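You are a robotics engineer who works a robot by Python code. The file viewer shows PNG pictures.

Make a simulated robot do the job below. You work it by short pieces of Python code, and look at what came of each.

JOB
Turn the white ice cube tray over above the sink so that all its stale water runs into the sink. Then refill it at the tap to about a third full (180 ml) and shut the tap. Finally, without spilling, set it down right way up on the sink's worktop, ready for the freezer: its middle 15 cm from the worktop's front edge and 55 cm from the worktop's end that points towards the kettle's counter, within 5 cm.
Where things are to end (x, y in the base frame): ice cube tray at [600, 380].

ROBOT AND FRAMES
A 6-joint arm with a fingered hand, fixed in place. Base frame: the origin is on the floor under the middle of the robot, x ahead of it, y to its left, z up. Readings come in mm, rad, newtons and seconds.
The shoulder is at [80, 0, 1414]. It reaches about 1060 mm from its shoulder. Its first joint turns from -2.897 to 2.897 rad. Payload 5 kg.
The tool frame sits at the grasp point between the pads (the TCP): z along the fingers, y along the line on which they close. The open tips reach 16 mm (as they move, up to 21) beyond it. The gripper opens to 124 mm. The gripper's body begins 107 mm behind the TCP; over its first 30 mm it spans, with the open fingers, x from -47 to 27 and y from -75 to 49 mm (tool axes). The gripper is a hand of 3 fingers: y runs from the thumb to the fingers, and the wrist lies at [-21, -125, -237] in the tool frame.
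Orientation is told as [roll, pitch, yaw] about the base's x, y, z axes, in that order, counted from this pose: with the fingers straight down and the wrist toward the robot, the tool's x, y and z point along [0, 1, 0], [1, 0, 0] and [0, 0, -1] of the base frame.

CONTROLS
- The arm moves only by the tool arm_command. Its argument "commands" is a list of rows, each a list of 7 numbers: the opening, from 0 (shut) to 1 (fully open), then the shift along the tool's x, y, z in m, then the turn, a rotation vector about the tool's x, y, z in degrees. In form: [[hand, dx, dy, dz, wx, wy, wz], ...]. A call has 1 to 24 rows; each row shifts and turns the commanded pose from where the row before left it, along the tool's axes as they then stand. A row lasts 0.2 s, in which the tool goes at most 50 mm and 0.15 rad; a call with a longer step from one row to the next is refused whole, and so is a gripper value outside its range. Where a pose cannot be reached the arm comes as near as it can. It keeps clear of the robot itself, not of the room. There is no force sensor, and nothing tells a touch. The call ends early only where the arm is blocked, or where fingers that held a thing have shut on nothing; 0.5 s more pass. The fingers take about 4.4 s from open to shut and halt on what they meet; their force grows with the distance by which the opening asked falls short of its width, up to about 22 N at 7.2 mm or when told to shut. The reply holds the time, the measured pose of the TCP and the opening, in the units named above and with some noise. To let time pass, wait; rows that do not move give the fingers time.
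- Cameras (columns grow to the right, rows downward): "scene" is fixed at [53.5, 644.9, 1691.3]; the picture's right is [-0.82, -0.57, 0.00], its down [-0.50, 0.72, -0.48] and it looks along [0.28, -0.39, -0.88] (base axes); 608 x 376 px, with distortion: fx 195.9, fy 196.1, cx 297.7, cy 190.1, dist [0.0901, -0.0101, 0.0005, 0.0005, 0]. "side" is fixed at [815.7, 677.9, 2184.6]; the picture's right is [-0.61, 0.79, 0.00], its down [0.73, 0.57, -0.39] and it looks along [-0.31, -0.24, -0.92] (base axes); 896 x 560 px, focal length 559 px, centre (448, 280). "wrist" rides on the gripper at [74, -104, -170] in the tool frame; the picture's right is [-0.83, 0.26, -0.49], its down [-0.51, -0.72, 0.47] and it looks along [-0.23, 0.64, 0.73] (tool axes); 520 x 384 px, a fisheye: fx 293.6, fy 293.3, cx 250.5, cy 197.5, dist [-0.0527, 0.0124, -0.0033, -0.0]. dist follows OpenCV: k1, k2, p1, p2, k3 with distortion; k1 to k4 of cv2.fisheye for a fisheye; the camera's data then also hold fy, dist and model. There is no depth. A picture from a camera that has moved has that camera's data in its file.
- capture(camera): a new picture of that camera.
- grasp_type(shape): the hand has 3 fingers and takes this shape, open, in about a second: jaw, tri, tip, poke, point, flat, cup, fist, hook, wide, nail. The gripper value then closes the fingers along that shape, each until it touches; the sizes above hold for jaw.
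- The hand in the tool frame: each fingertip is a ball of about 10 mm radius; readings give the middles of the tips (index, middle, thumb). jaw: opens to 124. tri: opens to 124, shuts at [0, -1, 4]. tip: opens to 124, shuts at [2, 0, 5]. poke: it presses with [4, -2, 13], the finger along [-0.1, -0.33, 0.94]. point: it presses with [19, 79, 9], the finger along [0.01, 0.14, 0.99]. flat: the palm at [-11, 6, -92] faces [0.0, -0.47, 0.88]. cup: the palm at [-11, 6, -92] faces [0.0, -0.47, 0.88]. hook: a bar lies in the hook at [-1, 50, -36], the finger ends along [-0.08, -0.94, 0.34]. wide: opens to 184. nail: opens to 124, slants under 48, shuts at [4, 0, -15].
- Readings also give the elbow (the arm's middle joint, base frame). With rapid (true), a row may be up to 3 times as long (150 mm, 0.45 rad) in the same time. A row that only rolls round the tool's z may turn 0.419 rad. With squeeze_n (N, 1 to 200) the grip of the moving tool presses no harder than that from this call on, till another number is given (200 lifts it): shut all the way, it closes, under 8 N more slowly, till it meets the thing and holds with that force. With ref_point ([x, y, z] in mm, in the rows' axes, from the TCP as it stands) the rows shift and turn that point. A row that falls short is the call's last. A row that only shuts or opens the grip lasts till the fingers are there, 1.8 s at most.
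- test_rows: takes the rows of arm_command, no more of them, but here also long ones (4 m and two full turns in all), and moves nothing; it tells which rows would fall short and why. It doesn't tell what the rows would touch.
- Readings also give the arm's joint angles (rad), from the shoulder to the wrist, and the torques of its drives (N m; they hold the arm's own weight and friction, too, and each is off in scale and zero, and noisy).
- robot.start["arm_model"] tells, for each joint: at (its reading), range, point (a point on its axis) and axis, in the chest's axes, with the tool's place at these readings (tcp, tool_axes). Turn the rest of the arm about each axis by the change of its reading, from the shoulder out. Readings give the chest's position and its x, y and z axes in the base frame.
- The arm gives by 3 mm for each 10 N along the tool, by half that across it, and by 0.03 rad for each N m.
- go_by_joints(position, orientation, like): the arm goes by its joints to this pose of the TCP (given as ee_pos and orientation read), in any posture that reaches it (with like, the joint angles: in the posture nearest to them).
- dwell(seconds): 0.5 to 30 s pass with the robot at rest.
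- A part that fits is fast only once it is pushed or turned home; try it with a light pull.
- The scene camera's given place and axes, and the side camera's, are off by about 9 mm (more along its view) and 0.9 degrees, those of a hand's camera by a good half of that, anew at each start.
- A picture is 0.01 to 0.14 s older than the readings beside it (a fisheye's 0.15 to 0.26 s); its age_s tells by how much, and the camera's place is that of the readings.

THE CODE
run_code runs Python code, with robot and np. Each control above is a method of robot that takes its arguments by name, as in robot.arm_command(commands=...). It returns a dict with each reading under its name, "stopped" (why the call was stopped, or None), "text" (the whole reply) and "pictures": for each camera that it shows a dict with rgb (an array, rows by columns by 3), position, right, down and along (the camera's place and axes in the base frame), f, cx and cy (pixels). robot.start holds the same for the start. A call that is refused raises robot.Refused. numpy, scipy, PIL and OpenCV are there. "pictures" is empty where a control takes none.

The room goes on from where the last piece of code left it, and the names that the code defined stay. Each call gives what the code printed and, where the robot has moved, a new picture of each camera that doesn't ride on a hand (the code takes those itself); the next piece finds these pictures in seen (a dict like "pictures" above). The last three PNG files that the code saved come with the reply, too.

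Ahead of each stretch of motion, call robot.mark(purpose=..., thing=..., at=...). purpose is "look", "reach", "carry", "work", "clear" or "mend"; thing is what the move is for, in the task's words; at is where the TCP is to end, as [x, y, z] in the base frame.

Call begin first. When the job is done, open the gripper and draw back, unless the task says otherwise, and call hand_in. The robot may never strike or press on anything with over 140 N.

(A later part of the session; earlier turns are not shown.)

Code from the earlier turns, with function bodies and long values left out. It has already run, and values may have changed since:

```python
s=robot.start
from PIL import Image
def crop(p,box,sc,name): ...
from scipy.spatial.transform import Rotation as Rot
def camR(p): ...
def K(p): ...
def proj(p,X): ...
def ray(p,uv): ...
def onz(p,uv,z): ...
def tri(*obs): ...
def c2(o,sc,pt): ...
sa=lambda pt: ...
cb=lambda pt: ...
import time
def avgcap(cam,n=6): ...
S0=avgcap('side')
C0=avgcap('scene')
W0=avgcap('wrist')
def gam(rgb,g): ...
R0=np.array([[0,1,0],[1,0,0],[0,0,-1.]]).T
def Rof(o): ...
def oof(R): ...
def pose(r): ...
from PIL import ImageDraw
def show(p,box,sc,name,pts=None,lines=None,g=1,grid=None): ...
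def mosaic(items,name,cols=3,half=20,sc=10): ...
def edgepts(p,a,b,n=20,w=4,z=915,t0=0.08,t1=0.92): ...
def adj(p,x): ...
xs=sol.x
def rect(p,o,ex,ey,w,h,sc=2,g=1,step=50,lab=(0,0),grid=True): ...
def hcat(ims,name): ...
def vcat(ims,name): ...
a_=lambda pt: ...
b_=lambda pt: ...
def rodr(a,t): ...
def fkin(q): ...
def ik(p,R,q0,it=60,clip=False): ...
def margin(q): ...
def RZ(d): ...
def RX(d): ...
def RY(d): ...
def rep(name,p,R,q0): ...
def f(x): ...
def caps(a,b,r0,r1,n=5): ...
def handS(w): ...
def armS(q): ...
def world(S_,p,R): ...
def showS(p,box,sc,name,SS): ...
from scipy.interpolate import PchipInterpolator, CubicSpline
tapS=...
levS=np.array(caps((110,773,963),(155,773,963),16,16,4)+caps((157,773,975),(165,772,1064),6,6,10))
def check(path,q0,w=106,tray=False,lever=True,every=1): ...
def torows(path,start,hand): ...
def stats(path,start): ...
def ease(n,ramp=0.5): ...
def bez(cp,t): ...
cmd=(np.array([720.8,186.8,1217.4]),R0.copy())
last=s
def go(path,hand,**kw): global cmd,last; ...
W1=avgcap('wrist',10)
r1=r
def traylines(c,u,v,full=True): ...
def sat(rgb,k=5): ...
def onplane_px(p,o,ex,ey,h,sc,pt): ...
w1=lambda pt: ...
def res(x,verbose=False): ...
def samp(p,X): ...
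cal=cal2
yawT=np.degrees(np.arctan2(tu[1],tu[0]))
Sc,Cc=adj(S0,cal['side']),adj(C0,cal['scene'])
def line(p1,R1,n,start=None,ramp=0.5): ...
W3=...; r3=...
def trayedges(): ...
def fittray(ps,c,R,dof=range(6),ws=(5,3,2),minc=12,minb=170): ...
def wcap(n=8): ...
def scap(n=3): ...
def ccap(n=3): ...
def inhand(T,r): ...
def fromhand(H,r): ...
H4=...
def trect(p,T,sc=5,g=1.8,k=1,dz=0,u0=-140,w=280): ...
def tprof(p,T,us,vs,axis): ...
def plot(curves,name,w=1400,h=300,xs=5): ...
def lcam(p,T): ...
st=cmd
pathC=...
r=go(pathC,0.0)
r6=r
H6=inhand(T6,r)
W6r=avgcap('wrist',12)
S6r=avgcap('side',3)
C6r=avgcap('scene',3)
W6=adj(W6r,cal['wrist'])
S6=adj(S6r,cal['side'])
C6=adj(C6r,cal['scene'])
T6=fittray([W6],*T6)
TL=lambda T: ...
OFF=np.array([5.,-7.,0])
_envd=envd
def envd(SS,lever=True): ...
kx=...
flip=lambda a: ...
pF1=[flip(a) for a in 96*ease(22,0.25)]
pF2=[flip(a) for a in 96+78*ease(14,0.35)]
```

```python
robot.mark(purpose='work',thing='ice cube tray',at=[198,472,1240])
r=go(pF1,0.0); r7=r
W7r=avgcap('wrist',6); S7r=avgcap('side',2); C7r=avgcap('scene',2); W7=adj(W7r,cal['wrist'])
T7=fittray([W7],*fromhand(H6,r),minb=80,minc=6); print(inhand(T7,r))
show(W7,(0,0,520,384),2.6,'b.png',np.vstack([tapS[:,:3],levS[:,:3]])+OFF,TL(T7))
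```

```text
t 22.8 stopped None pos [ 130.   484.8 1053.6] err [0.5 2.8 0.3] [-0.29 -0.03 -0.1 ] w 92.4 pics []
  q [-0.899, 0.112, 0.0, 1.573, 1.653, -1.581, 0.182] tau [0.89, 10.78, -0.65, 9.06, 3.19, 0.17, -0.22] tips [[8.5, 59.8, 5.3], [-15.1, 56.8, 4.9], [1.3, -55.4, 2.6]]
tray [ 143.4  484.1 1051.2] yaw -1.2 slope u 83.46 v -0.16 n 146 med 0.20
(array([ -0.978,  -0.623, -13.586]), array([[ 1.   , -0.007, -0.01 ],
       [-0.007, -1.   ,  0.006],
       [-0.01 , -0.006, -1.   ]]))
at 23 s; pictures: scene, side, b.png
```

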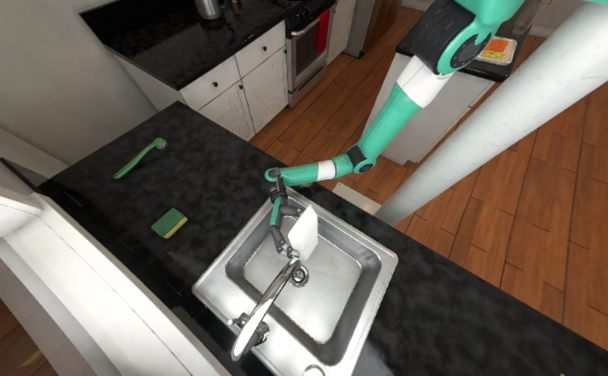

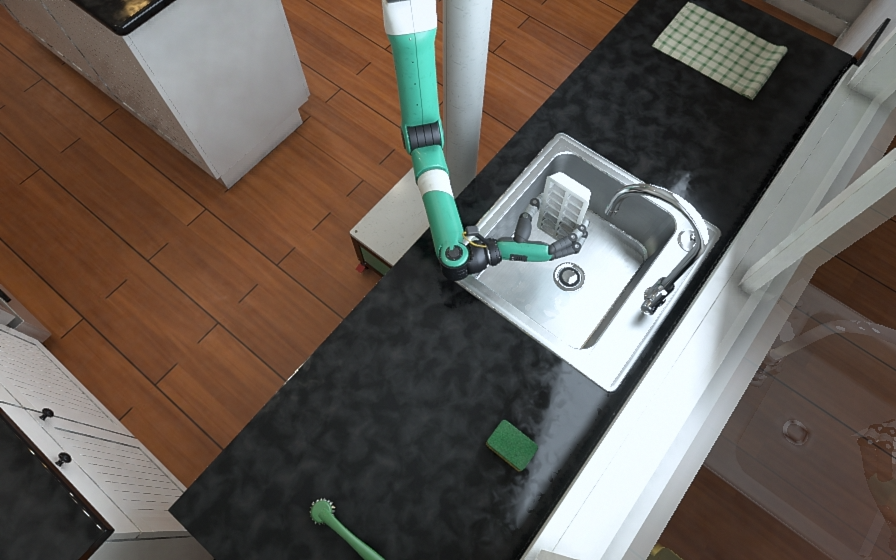

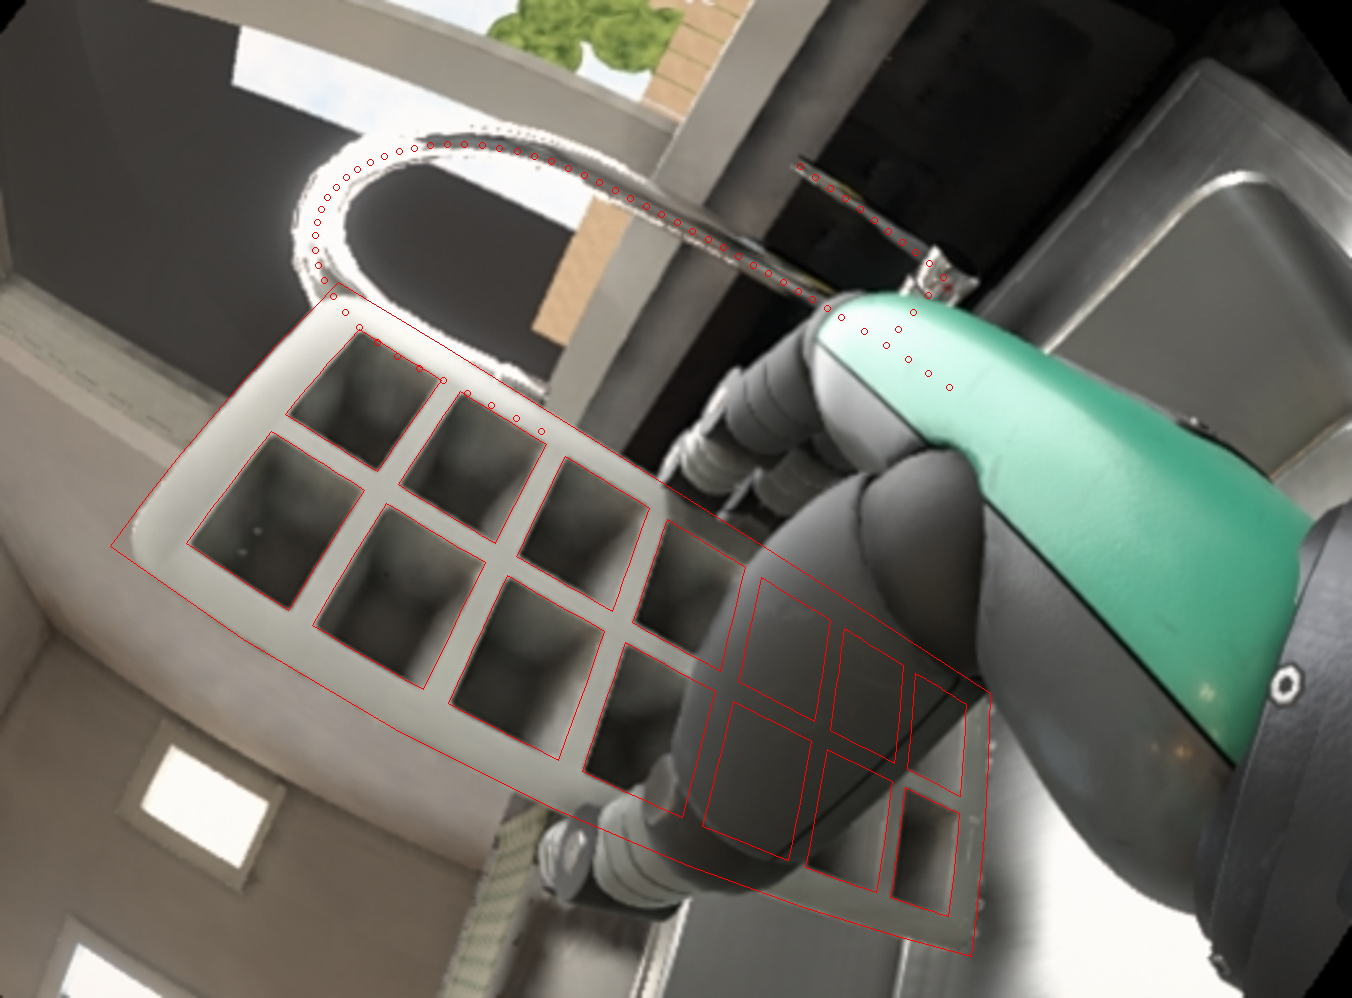

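```python
robot.mark(purpose='work',thing='ice cube tray',at=[198,472,1240])
r=go(pF2+[pF2[-1]]*5,0.0); r8=r
W8r=avgcap('wrist',6); S8r=avgcap('side',2); C8r=avgcap('scene',2); W8=adj(W8r,cal['wrist'])
T8=fittray([W8],*fromhand(inhand(T7,r7),r),minb=60,minc=4); print(inhand(T8,r))
show(W8,(0,0,520,384),2.6,'b.png',np.vstack([tapS[:,:3],levS[:,:3]])+OFF)
for Wx,rx in ((W1,r1),(W3,r3),(W6r,r6),(W7r,r7),(W8r,r8)):
    p,R=pose(rx); print(R.T@(Wx['position']-p),R.T@Wx['along'],fkin(np.array(rx['joint angles']))[0]-p)
```

```text
t 26.7 stopped None pos [ 198.7  472.3 1240.3] err [0.7 0.3 0.3] [-0.11  0.12 -0.1 ] w 92.4 pics []
  q [-1.236, -0.103, 0.0, 1.794, 2.777, -0.883, 0.449] tau [1.63, 8.75, -0.97, 10.57, 0.51, -1.21, -0.16] tips [[8.5, 59.8, 5.3], [-15.1, 56.8, 4.9], [0.1, -55.3, 3.3]]
tray [ 197.5  472.1 1228.8] yaw -1.0 slope u 5.25 v -0.17 n 142 med 0.12
(array([ -2.397,  -0.173, -11.337]), array([[ 1.   , -0.017, -0.011],
       [-0.017, -1.   ,  0.004],
       [-0.011, -0.003, -1.   ]]))
[  73.764 -103.597 -171.623] [-0.232  0.642  0.731] [-0.422 -0.147  1.006]
[  74.815 -103.367 -170.722] [-0.231  0.642  0.731] [ 0.046  0.912 -0.344]
[  70.232 -103.638 -169.975] [-0.233  0.64   0.732] [ 1.093 -0.523 -0.232]
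[  74.609 -104.961 -172.363] [-0.231  0.643  0.73 ] [ 0.105 -2.099  0.19 ]
[  73.818 -103.813 -170.464] [-0.232  0.64   0.733] [-1.356 -0.403 -0.406]
at 27 s; pictures: scene, side, b.png
```

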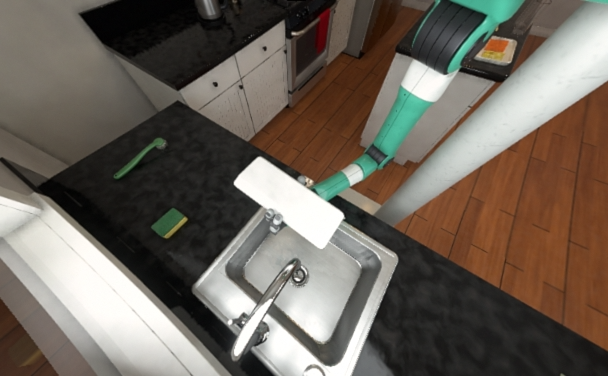

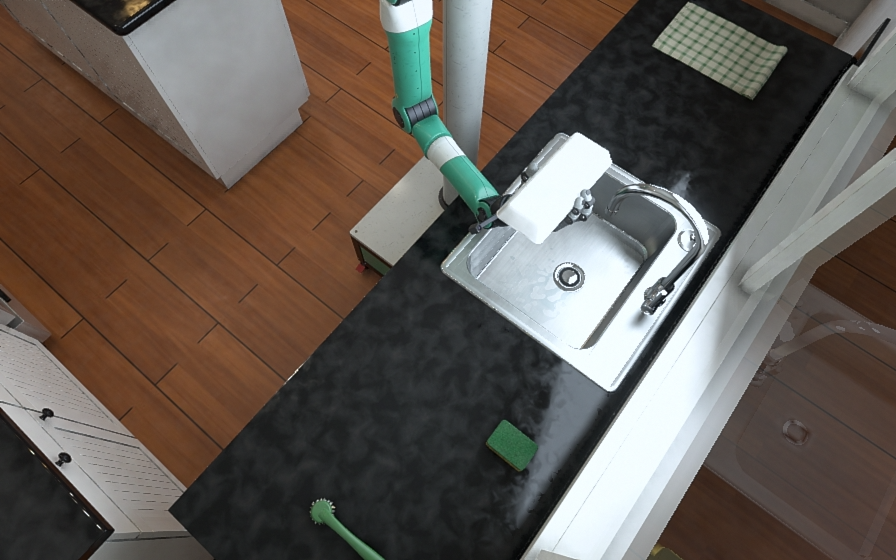

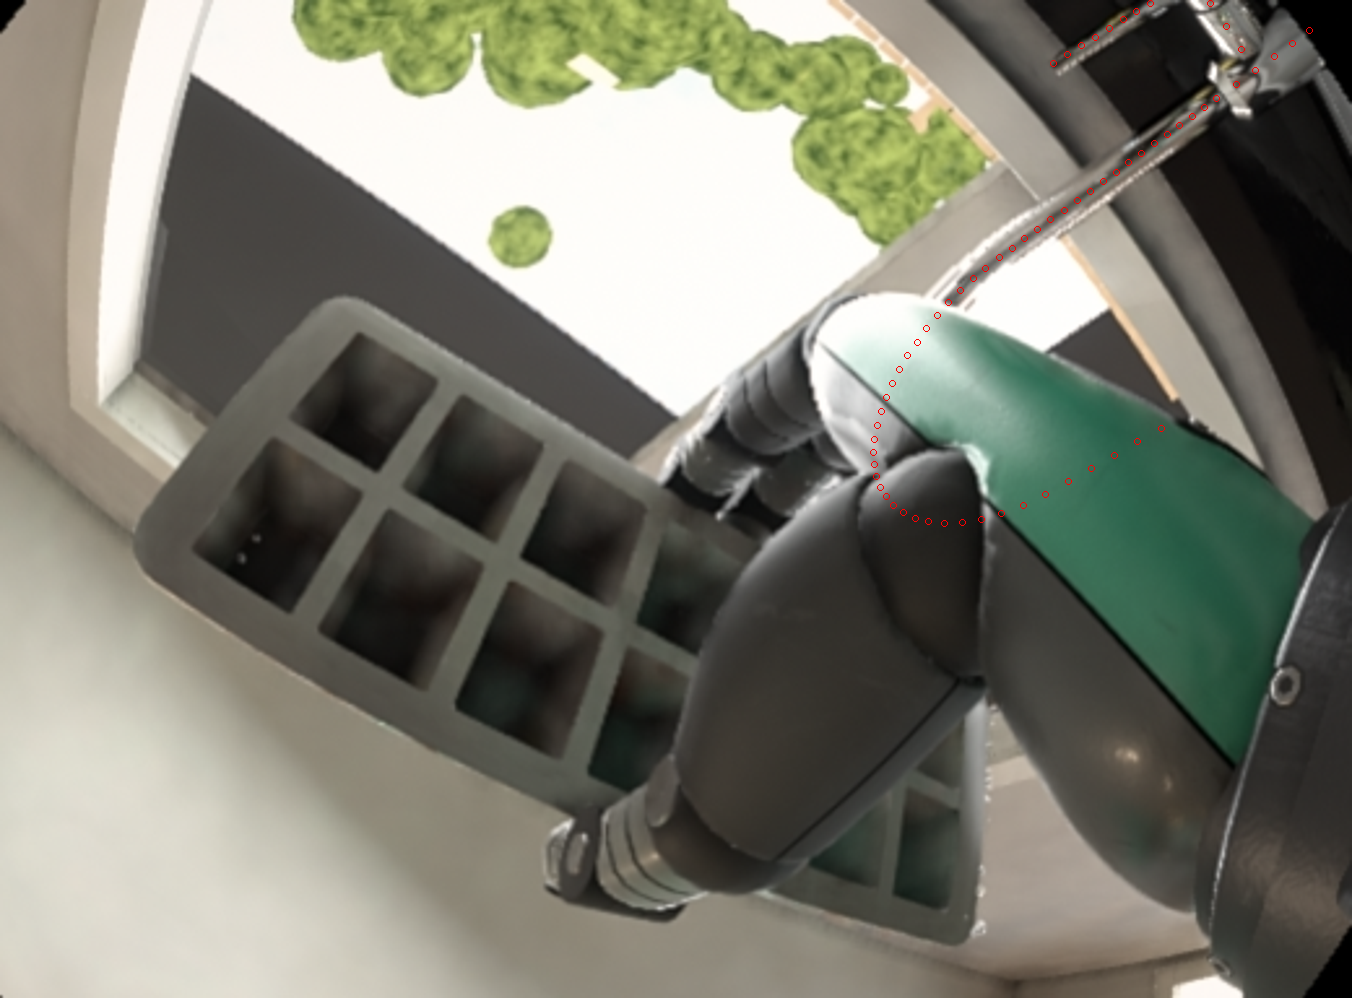

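```python
CAMT=np.array([74.,-104,-170.4]); CAMR=np.mean([camR(Wx)@pose(rx)[1] for Wx,rx in ((W0,s),(W1,r1),(W3,r3),(W6r,r6),(W7r,r7),(W8r,r8))],0)
def bestpose(r):
    p,R=pose(r); p2,R2,_,_=fkin(np.array(r['joint angles'])); return (p+p2)/2,Rot.from_matrix([R,R2]).mean().as_matrix()
def wfix(Wx,r):
    p,R=bestpose(r); q=dict(Wx); q['position']=0.75*(p+R@CAMT)+0.25*Wx['position']; q['right'],q['down'],q['along']=0.7*CAMR@R.T+0.3*camR(Wx); return q
V6,V7,V8=[adj(wfix(a,b),cal['wrist']) for a,b in ((W6r,r6),(W7r,r7),(W8r,r8))]
hcat([rect(p,(60,766,900),(1,0,0),(0,0,1),150,300,3.5,g=0.6,step=20,lab=(60,900)) for p in (V6,V7,V8)],'a.png')
hcat([rect(p,(60,815,1000),(1,0,0),(0,0,1),200,250,2.5,g=0.6,step=20,lab=(60,1000)) for p in (V6,V7,V8)],'b.png')
hcat([show(V7,(295,50,390,130),8,'c.png',g=0.6),show(V8,(395,0,520,80),8,'c.png',g=0.6)],'c.png')
print(V6['position'],V7['position'],V8['position'])
```

```text
[  45.825  388.954 1147.799] [ 309.86   379.327 1104.383] [ 283.948  367.437 1074.934]
at 27 s; pictures: a.png, b.png, c.png
```

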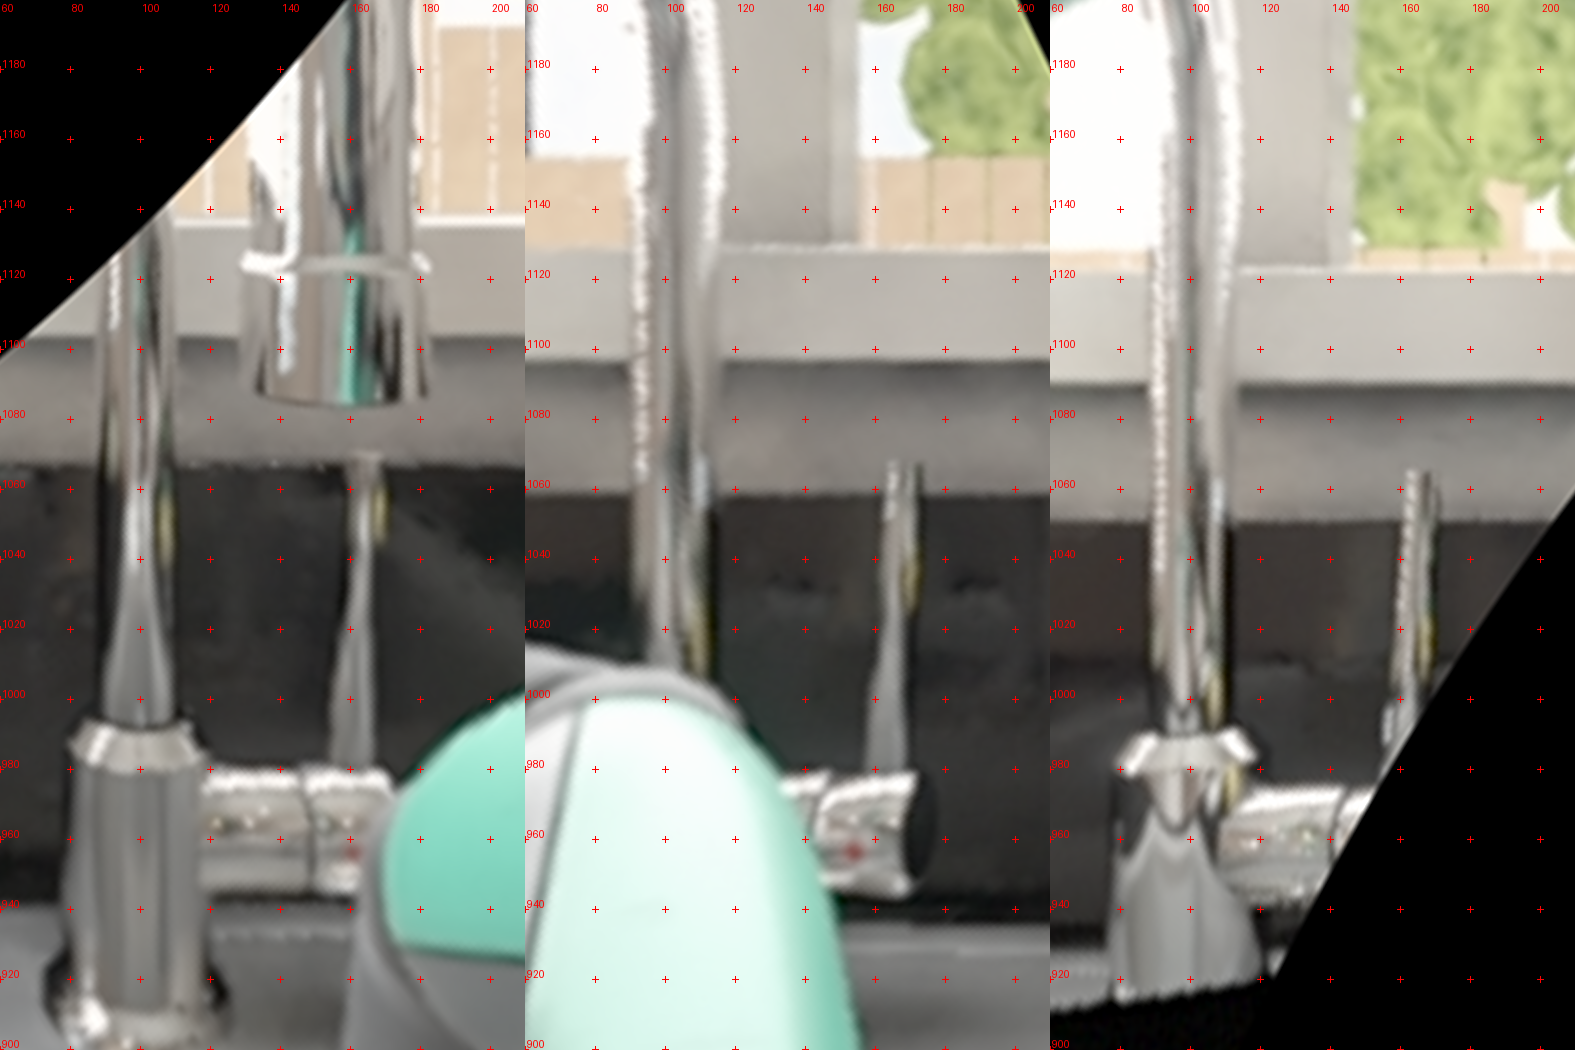

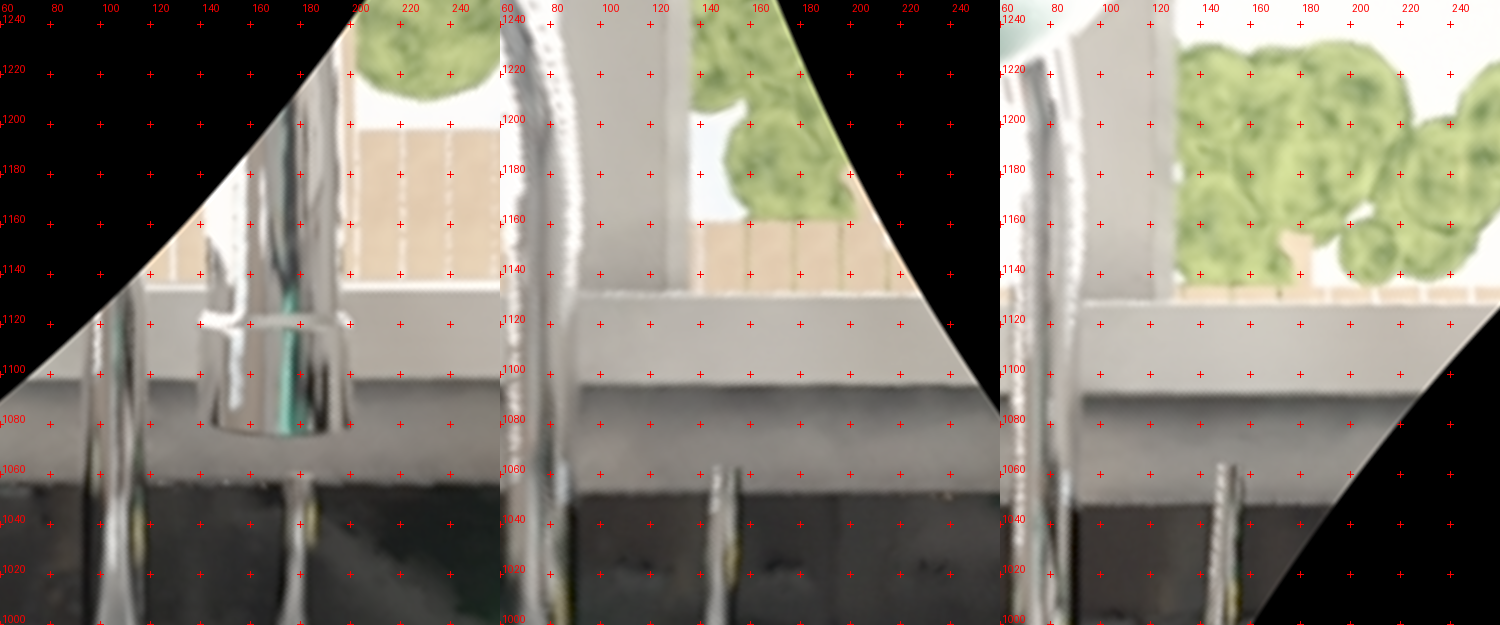

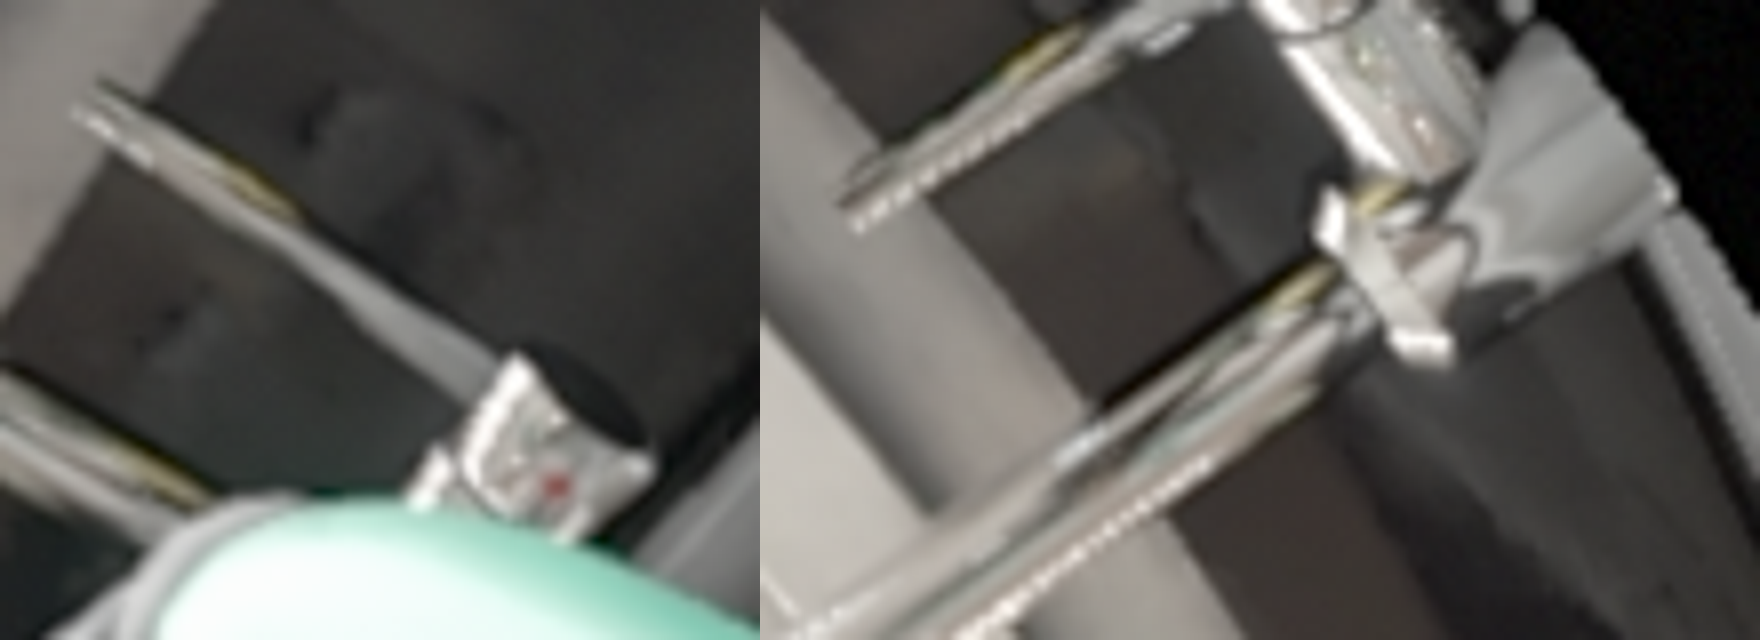

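```python
OFF=np.array([3.5,-5.,0])
def envd(SS,lever=True):
    S2=SS.copy(); S2[:,:3]-=OFF; d=_envd(S2,lever); y,z,r=SS[:,1],SS[:,2],SS[:,3]
    d[2]=(np.minimum(np.where(z<1133,838,870)-y,np.hypot(np.maximum(820-y,0),np.maximum(np.abs(z-1114)-20,0)))-r).min(); return d
# sill from fixed cameras at z=1133
Sc1,Cc1=adj(S0,xs[0:6]),adj(C0,xs[6:12])
print(onz(Sc1,proj(Sc1,[100,855,913])[0],1133)+OFF,onz(Cc1,proj(Cc1,[250,905,913])[0],1133)+OFF,onz(Cc1,proj(Cc1,[250,888,913])[0],1095)+OFF)
hm=Image.new('L',(520,384),0); ImageDraw.Draw(hm).polygon([(248,185),(275,145),(318,115),(345,108),(430,140),(520,195),(520,384),(195,384),(198,335),(240,290),(255,245),(272,215)],fill=255); hm=np.array(hm)>0
def wcam(p,R):
    q=dict(W0); q['position']=p+R@CAMT; q['right'],q['down'],q['along']=CAMR@R.T; return adj(q,cal['wrist'])
def occl(o,Xs,SS):
    d=Xs-o;Ln_=np.linalg.norm(d,axis=1);d=d/Ln_[:,None]; v=SS[:,:3]-o; t=d@v.T; dd=np.sqrt(np.maximum((v*v).sum(1)[None]-t*t,0))
    return ((dd<SS[:,3][None])&(t>0)&(t<Ln_[:,None])).any(1)
def wvis(p,R,Xs):
    c=wcam(p,R); uv=proj(c,Xs); ok=(uv[:,0]>8)&(uv[:,0]<512)&(uv[:,1]>8)&(uv[:,1]<376)
    iu=np.clip(uv,0,[519,383]).astype(int); return ok&~hm[iu[:,1],iu[:,0]]&~occl(c['position'],Xs,tapS+np.r_[OFF,0]),c['position']
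cx_=np.arange(-80,290,30.); cells=np.array([[x,y,774] for y in (575,620) for x in cx_])
PG=np.array([166,768,1050.])
out=[]
for yaw in range(100,200,10):
  for a in range(-10,50,5):
    for b in range(-40,45,10):
        R=RZ(yaw)@R0@RX(-a)@RY(b); p=PG-R@np.array([-3,0,4.])
        wr=p+R@[-21,-125,-237]; D=np.linalg.norm(wr-[80,0,1414])
        if D>778: continue
        d=envd(world(handS(8),p,R),False); d2=envd(world(handS(35),p,R),False)
        if d.min()<5 or d2.min()<2: continue
        q,e=ik(p,R,[-1.3,.96,0,.94,.55,-1.5,-.96])
        if e>1e-3 or margin(q)<0.05: continue
        v,cp=wvis(p,R,cells); sv=~occl(Sc['position'],cells,np.vstack([world(handS(8),p,R),armS(q)]))
        out.append((v.sum(),yaw,a,b,round(D),d.round(),d2.round(),''.join('#' if x else '.' for x in v),''.join('#' if x else '.' for x in sv),cp.round(),R[:,2].round(2)))
out.sort(key=lambda o:-o[0]); print(len(out))
for o in out[:45]: print(*o)
```

```text
[ 227.618  819.348 1133.   ] [ 197.086  823.096 1133.   ] [ 206.831  823.45  1095.   ]
141
15 190 5 -40 722 [118.   5.  46.] [119.   3.  47.] #######......########..... ####......######......#### [ 305.  621. 1130.] [-0.18  0.62 -0.76]
14 190 15 -30 772 [121.   8.  43.] [118.   3.  43.] ######.......########..... ####.....########......### [ 321.  642. 1137.] [-0.31  0.45 -0.84]
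13 190 10 -40 734 [120.   8.  45.] [120.   5.  46.] ######.......#######...... ####......#######......### [ 312.  622. 1120.] [-0.24  0.61 -0.75]
12 150 25 0 759 [120.   9.  10.] [115.   5.   7.] ###..........#########.... ####.....#########.....### [ 277.  621. 1167.] [-0.37  0.21 -0.91]
11 160 25 -10 754 [120.   8.  20.] [114.   2.  18.] ##...........#########.... #####....#########......## [ 285.  617. 1153.] [-0.33  0.31 -0.89]
11 190 15 -40 745 [121.  11.  45.] [117.   8.  45.] #####........######....... #####.....########......## [ 317.  623. 1110.] [-0.31  0.6  -0.74]
10 170 20 -20 745 [121.   9.  30.] [116.   5.  28.] ####.........######....... ####.....#########.....### [ 288.  617. 1148.] [-0.26  0.39 -0.88]
10 180 20 -30 747 [120.  10.  38.] [115.   5.  37.] ####.........######....... #####.....########......## [ 304.  617. 1125.] [-0.3   0.5  -0.81]
9 190 20 -40 756 [120.  15.  44.] [115.  11.  43.] ####.........#####........ ######.....########......# [ 322.  624. 1099.] [-0.37  0.59 -0.72]
8 140 25 0 723 [120.  11.   7.] [115.   8.   4.] .............########..... ###.......#######......### [ 250.  604. 1167.] [-0.32  0.27 -0.91]
8 150 30 0 762 [119.  13.  12.] [113.   9.  10.] .............########..... #####.....#########......# [ 285.  617. 1151.] [-0.43  0.25 -0.87]
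8 150 35 0 767 [118.  17.  15.] [111.  14.  13.] .............########..... ######.....#########...... [ 292.  612. 1136.] [-0.5   0.29 -0.82]
8 180 25 -30 757 [119.  15.  38.] [113.  10.  36.] ###..........#####........ ######....#########......# [ 310.  617. 1113.] [-0.37  0.5  -0.78]
7 150 40 0 773 [117.  22.  17.] [109.  19.  15.] .............#######...... #######.....########...... [ 298.  609. 1119.] [-0.56  0.32 -0.77]
7 170 25 -20 753 [120.  12.  30.] [114.   8.  29.] ##...........#####........ #####.....#########.....## [ 296.  615. 1135.] [-0.33  0.41 -0.85]
7 180 20 -40 718 [120.  11.  41.] [115.   6.  40.] ###..........####......... ######.....######.......## [ 295.  599. 1099.] [-0.26  0.64 -0.72]
7 190 25 -40 768 [119.  19.  43.] [113.  15.  42.] ###..........####......... #######....#########...... [ 326.  625. 1087.] [-0.43  0.58 -0.69]
6 130 40 20 773 [118.  31.   6.] [109.  25.   3.] ..##.........####......... ######.......#######...... [ 291.  608. 1129.] [-0.65  0.24 -0.72]
6 140 35 10 768 [119.  23.   8.] [111.  20.   5.] .............######....... #####......########....... [ 288.  614. 1143.] [-0.54  0.23 -0.81]
6 140 40 10 773 [118.  26.  11.] [109.  23.   8.] .............######....... ######......########...... [ 294.  609. 1126.] [-0.6   0.27 -0.75]
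6 160 30 -10 760 [119.  12.  21.] [112.   7.  20.] .............######....... ######....#########......# [ 292.  614. 1138.] [-0.4   0.33 -0.85]
5 140 30 0 724 [119.  14.  10.] [113.  11.   7.] ...............#####...... ####.......#######......## [ 257.  598. 1151.] [-0.38  0.32 -0.87]
5 170 20 -30 711 [120.  10.  34.] [115.   4.  33.] #............####......... ####......#######......### [ 276.  596. 1125.] [-0.2   0.54 -0.81]
5 170 30 -20 761 [118.  16.  30.] [112.  12.  30.] #............####......... ######.....#########.....# [ 303.  614. 1121.] [-0.4   0.42 -0.81]
4 130 35 10 728 [119.  24.   8.] [111.  23.   4.] ..............####........ #####.......#######......# [ 260.  595. 1143.] [-0.5   0.32 -0.81]
4 180 25 -40 728 [119.  15.  40.] [113.  11.  39.] #............###.......... #######.....######.......# [ 298.  599. 1087.] [-0.32  0.64 -0.69]
4 180 30 -30 767 [118.  20.  37.] [111.  15.  36.] #............###.......... #######....#########...... [ 315.  617. 1100.] [-0.43  0.5  -0.75]
3 120 40 20 732 [118.  31.   8.] [109.  27.   4.] .............###.......... ######.......######....... [ 262.  589. 1129.] [-0.6   0.35 -0.72]
3 160 35 -10 767 [118.  17.  23.] [110.  13.  22.] .............###.......... #######....#########...... [ 299.  612. 1123.] [-0.47  0.36 -0.81]
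2 130 40 10 732 [118.  27.  11.] [109.  24.   8.] ................##........ ######.......######....... [ 264.  589. 1126.] [-0.54  0.37 -0.75]
2 170 20 -40 682 [120.   9.  38.] [115.   3.  35.] .............##........... ####......######......#### [ 263.  579. 1099.] [-0.15  0.68 -0.72]
2 170 25 -30 719 [119.  13.  35.] [113.   9.  32.] .............##........... ######.....######.......## [ 282.  595. 1113.] [-0.27  0.56 -0.78]
2 170 35 -20 770 [117.  20.  31.] [110.  16.  29.] .............##........... #######....##########..... [ 308.  613. 1107.] [-0.47  0.43 -0.77]
2 180 35 -30 777 [117.  25.  37.] [109.  20.  36.] .............##........... #######.....#########..... [ 319.  617. 1087.] [-0.5   0.5  -0.71]
1 110 35 20 690 [119.  32.   6.] [111.  30.   2.] ..............#........... ####.......#######.....### [ 227.  582. 1147.] [-0.51  0.39 -0.77]
1 120 45 30 777 [117.  33.   7.] [108.  29.   3.] .............#............ #######......########..... [ 293.  602. 1110.] [-0.74  0.28 -0.61]
1 130 20 -10 656 [121.   7.   7.] [117.   6.   3.] ....................#..... #......#######.....####### [ 187.  585. 1167.] [-0.08  0.37 -0.93]
1 130 30 0 688 [119.  16.   9.] [113.  14.   6.] ..................#....... ###.......#######.....#### [ 226.  585. 1151.] [-0.32  0.38 -0.87]
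1 140 35 0 728 [118.  17.  13.] [111.  14.  11.] ...................#...... #####.......#######......# [ 263.  593. 1136.] [-0.44  0.37 -0.82]
1 160 40 -10 775 [117.  21.  25.] [108.  18.  24.] .............#............ #######.....#########..... [ 304.  610. 1107.] [-0.54  0.38 -0.75]
1 170 30 -30 727 [118.  16.  35.] [111.  12.  32.] .............#............ #######.....######.......# [ 287.  594. 1100.] [-0.34  0.57 -0.75]
1 180 30 -40 738 [117.  20.  40.] [111.  16.  38.] .............#............ #######.....#######....... [ 301.  599. 1076.] [-0.38  0.64 -0.66]
0 100 30 10 627 [120.  16.   9.] [113.  16.   4.] .......................... ##.....########....####### [ 159.  580. 1160.] [-0.26  0.45 -0.85]
0 100 35 10 625 [119.  20.  13.] [111.  20.   9.] .......................... ##.....########....####### [ 160.  571. 1143.] [-0.27  0.53 -0.81]
0 100 35 20 655 [119.  33.  10.] [111.  34.   6.] .......................... ####.....#######.....##### [ 193.  575. 1147.] [-0.43  0.47 -0.77]
at 27 s; pictures: none, as the robot has not moved
```

```python
pB=[flip(a) for a in 174*(1-ease(24,0.16))]
stats(pB,cmd)
Rs=RZ(90)@R0
pD=[(bez([pB[-1][0],[100,500,890],[65,592,900],[65,592,787]],t),Rs) for t in ease(12)]
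stats(pD,pB[-1]); qq=check(pB+pD,last['joint angles'],92,tray=True,every=2)
robot.mark(purpose='carry',thing='ice cube tray',at=[65,592,763])
r=go(pB,0.0); r9=r
W9r=avgcap('wrist',10); S9r=avgcap('side',3); C9r=avgcap('scene',2)
W9=adj(wfix(W9r,r),cal['wrist']); T9=fittray([W9],*fromhand(inhand(T8,r8),r)); H9=inhand(T9,r); print(H9)
vcat([trect(W6,T6,5,1,5),trect(W9,T9,5,1,5)],'c.png')
```

```text
n 24 max step 35.5 mm 0.147 rad; max hor acc 62 ver 291 mm/s2
n 12 max step 30.8 mm 0.000 rad; max hor acc 190 ver 225 mm/s2
0 [ 198.  472. 1240.] [-1.23 -0.1   1.79  2.76 -0.9   0.46] e0.000 m0.10 dq0.02 hand [ 32.  68. 273.] arm [ 32. 220. 440.] tray [307.  49. 305.]
2 [ 193.  473. 1233.] [-1.13 -0.06  1.75  2.56 -1.01  0.54] e0.000 m0.31 dq0.12 hand [ 31.  70. 271.] arm [ 31. 237. 439.] tray [277.  42. 298.]
4 [ 182.  474. 1212.] [-1.02  0.    1.68  2.3  -1.21  0.56] e0.000 m0.56 dq0.12 hand [ 34.  63. 266.] arm [ 31. 264. 437.] tray [223.  36. 293.]
6 [ 165.  477. 1170.] [-0.94  0.06  1.62  2.09 -1.39  0.48] e0.000 m0.62 dq0.10 hand [ 35.  45. 261.] arm [ 31. 288. 435.] tray [160.  34. 290.]
8 [ 147.  479. 1116.] [-0.9   0.1   1.58  1.88 -1.52  0.34] e0.000 m0.49 dq0.11 hand [ 37.  32. 259.] arm [ 34. 302. 432.] tray [105.  36. 288.]
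10 [ 129.  482. 1052.] [-0.9   0.11  1.57  1.65 -1.58  0.17] e0.000 m0.42 dq0.12 hand [ 39.  45. 258.] arm [ 35. 303. 429.] tray [ 83.  30. 285.]
12 [ 118.  485. 1020.] [-0.92  0.11  1.68  1.41 -1.6   0.09] e0.000 m0.40 dq0.12 hand [ 76.  65. 258.] arm [ 50. 286. 420.] tray [ 83.  26. 282.]
14 [ 112.  488. 1002.] [-0.97  0.1   1.82  1.17 -1.61  0.05] e0.000 m0.39 dq0.12 hand [111.  67. 257.] arm [ 65. 260. 415.] tray [ 85.  34. 279.]
16 [112. 491. 984.] [-1.04  0.09  1.95  0.91 -1.62  0.  ] e0.000 m0.39 dq0.13 hand [101.  70. 258.] arm [ 77. 232. 412.] tray [ 88.  66. 277.]
18 [112. 492. 975.] [-1.16  0.08  2.08  0.63 -1.63 -0.04] e0.000 m0.38 dq0.15 hand [ 97.  50. 258.] arm [ 88. 199. 413.] tray [ 91.  96. 279.]
20 [113. 492. 975.] [-1.3   0.07  2.18  0.31 -1.65 -0.08] e0.000 m0.36 dq0.16 hand [ 97.  32. 258.] arm [ 96. 173. 416.] tray [ 86. 112. 287.]
22 [115. 492. 975.] [-1.41  0.07  2.21  0.11 -1.64 -0.11] e0.000 m0.35 dq0.07 hand [ 97.  29. 258.] arm [ 98. 163. 418.] tray [ 86. 117. 293.]
24 [115. 492. 973.] [-1.42  0.06  2.21  0.09 -1.64 -0.12] e0.000 m0.35 dq0.01 hand [ 96.  30. 259.] arm [ 98. 162. 417.] tray [ 86. 118. 293.]
26 [109. 498. 949.] [-1.44  0.04  2.16  0.08 -1.56 -0.11] e0.000 m0.40 dq0.05 hand [ 91.  44. 258.] arm [ 92. 153. 408.] tray [ 83. 141. 287.]
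28 [ 94. 524. 911.] [-1.48  0.05  2.03  0.05 -1.44 -0.08] e0.000 m0.53 dq0.08 hand [111.  63. 232.] arm [ 77. 123. 379.] tray [ 92. 167. 261.]
30 [ 76. 565. 870.] [-1.53  0.11  1.85  0.02 -1.31 -0.04] e0.000 m0.70 dq0.10 hand [ 68.  53. 190.] arm [ 61.  80. 337.] tray [ 70. 129. 220.]
32 [ 66. 589. 821.] [-1.55  0.14  1.67  0.01 -1.17 -0.02] e0.000 m0.84 dq0.08 hand [ 40.  57. 167.] arm [ 46.  70. 316.] tray [ 55. 126. 196.]
34 [ 65. 592. 789.] [-1.56  0.14  1.59  0.01 -1.08 -0.02] e0.000 m0.92 dq0.03 hand [ 32.  71. 164.] arm [ 35.  84. 317.] tray [ 26. 143. 193.]
35 [ 65. 592. 787.] [-1.56  0.14  1.58  0.01 -1.08 -0.02] e0.000 m0.93 dq0.01 hand [ 30.  73. 164.] arm [ 34.  85. 318.] tray [ 24. 145. 193.]
t 31.9 stopped None pos [117.2 492.5 974.1] err [ 2.2  0.5 -0.9] [ 0.23  0.29 -0.16] w 93.3 pics []
  q [-1.414, 0.066, 0.0, 2.217, 0.098, -1.639, -0.113] tau [1.73, 9.35, -0.66, 9.38, 0.54, 1.35, 0.12] tips [[9.1, 59.2, 4.5], [-15.1, 56.8, 4.9], [-0.4, -56.7, 2.4]]
tray [118.6 492.8 986.5] yaw -178.8 slope u 0.46 v 0.51 n 164 med 0.19
(array([ -1.305,   0.329, -12.445]), array([[ 1.   , -0.023, -0.003],
       [-0.023, -1.   ,  0.013],
       [-0.003, -0.013, -1.   ]]))
at 32 s; pictures: scene, side, c.png
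```

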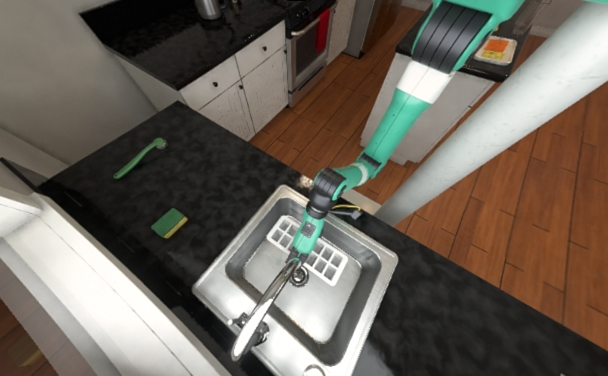

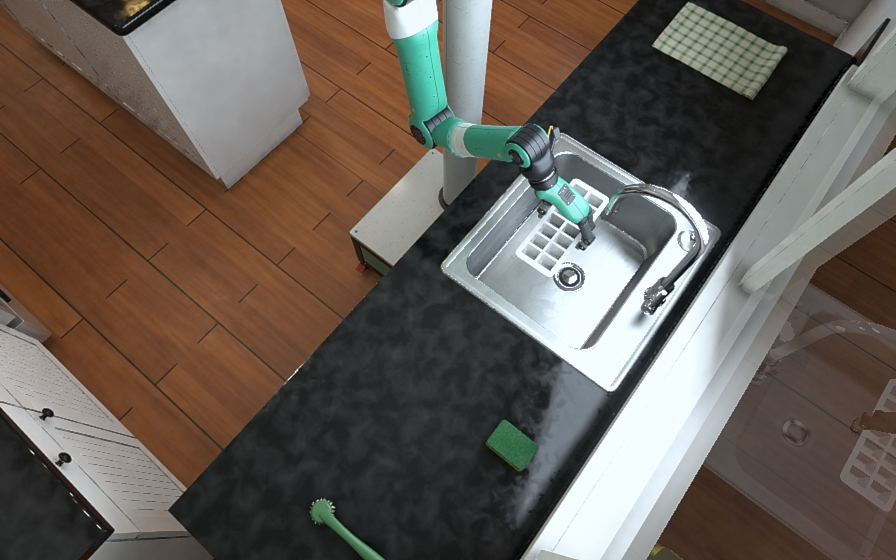

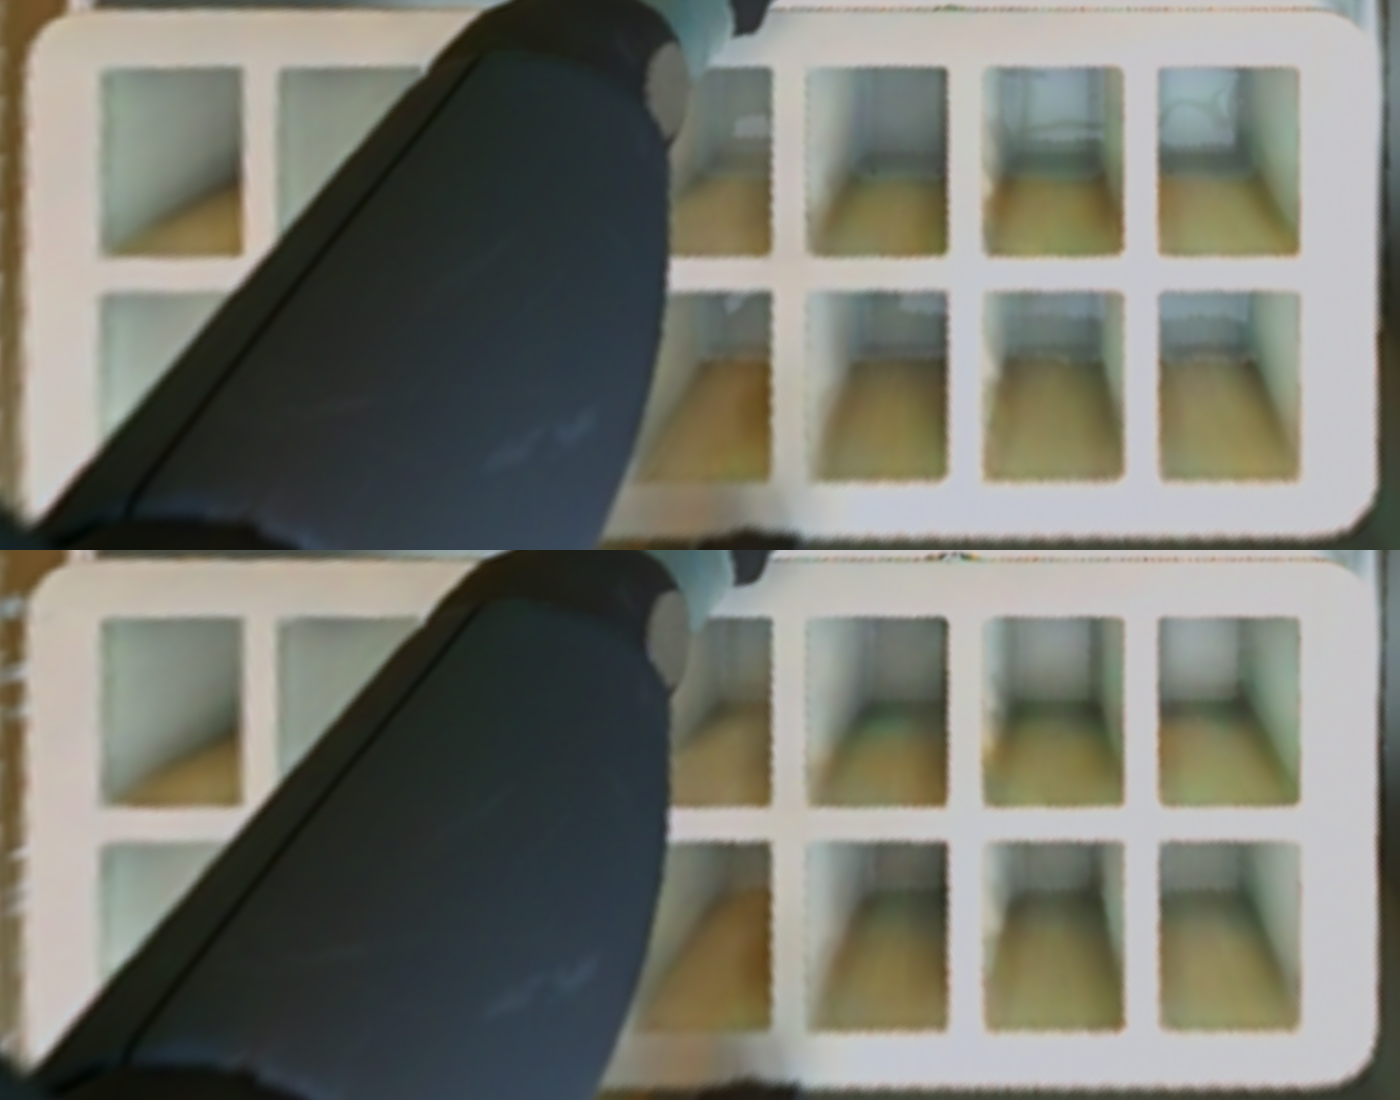

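```python
S9=adj(S9r,cal['side']);C9=adj(C9r,cal['scene'])
Ts6=fittray([S6],T6[0]+[-5,4,0],T6[1],dof=(0,1,5),ws=(5,3,2),minc=5);Ts9=fittray([S9],T9[0]+[-5,4,0],T9[1],dof=(0,1,5),ws=(5,3,2),minc=5)
fittray([S9,C9],T9[0]+[-5,4,0],T9[1],dof=(0,1,2,5),ws=(5,3,2),minc=5)
A_=np.array(trect(S6,Ts6,5,1)).astype(float);B_=np.array(trect(S9,Ts9,5,1)).astype(float)
vcat([Image.fromarray(x.astype(np.uint8)) for x in (A_,B_,np.clip(128+600*np.log((A_+1)/(B_+1)),0,255))],'a.png')
r=go(pD,0.0); r10=r
W10r=avgcap('wrist',8); S10r=avgcap('side',3); C10r=avgcap('scene',2)
W10=adj(wfix(W10r,r),cal['wrist']); T10=fittray([W10],*fromhand(H9,r)); H10=inhand(T10,r); print(H10)
S10=adj(S10r,cal['side']);C10=adj(C10r,cal['scene'])
fittray([S10,C10],T10[0]+[-5,4,0],T10[1],dof=(0,1,2,5),ws=(6,3,2),minc=5,minb=150)
def basin(z,hx,hy,rr=40):
    L=[]
    for k,(a,b) in enumerate(((1,1),(-1,1),(-1,-1),(1,-1))):
        for t in np.linspace(0,np.pi/2,5)+k*np.pi/2: L.append([97+OFF[0]+a*(hx-rr)+rr*np.cos(t),536+OFF[1]+b*(hy-rr)+rr*np.sin(t),z])
    return L+L[:1]
show(W10,(0,0,520,384),2.6,'b.png',None,[basin(742,215,171)],g=0.8)
```

```text
tray [114.  496.5 985.7] yaw -179.6 slope u -0.14 v 0.79 n 192 med 0.41
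tray [114.7 496.8 986.5] yaw -179.0 slope u 0.46 v 0.51 n 191 med 0.41
tray [114.4 496.9 986.1] yaw -179.1 slope u 0.46 v 0.51 n 380 med 0.49
t 34.7 stopped None pos [ 64.  590.3 786.3] err [-1.  -1.7 -0.7] [ 0.    0.06 -0.22] w 93.0 pics []
  q [-1.557, 0.138, 0.0, 1.585, 0.009, -1.077, -0.014] tau [1.56, 12.75, -0.56, 10.56, 0.25, 1.4, 0.18] tips [[7.6, 59.5, 4.6], [-15.1, 56.8, 4.9], [0.9, -56.6, 2.6]]
tray [ 67.  590.8 797.9] yaw -179.5 slope u 0.28 v 0.37 n 159 med 0.10
(array([ -3.012,   0.535, -11.622]), array([[ 1.   , -0.013, -0.004],
       [-0.013, -1.   ,  0.006],
       [-0.004, -0.006, -1.   ]]))
tray [ 63.1 595.7 796.5] yaw -179.7 slope u 0.28 v 0.37 n 282 med 0.40
at 35 s; pictures: scene, side, a.png, b.png
```

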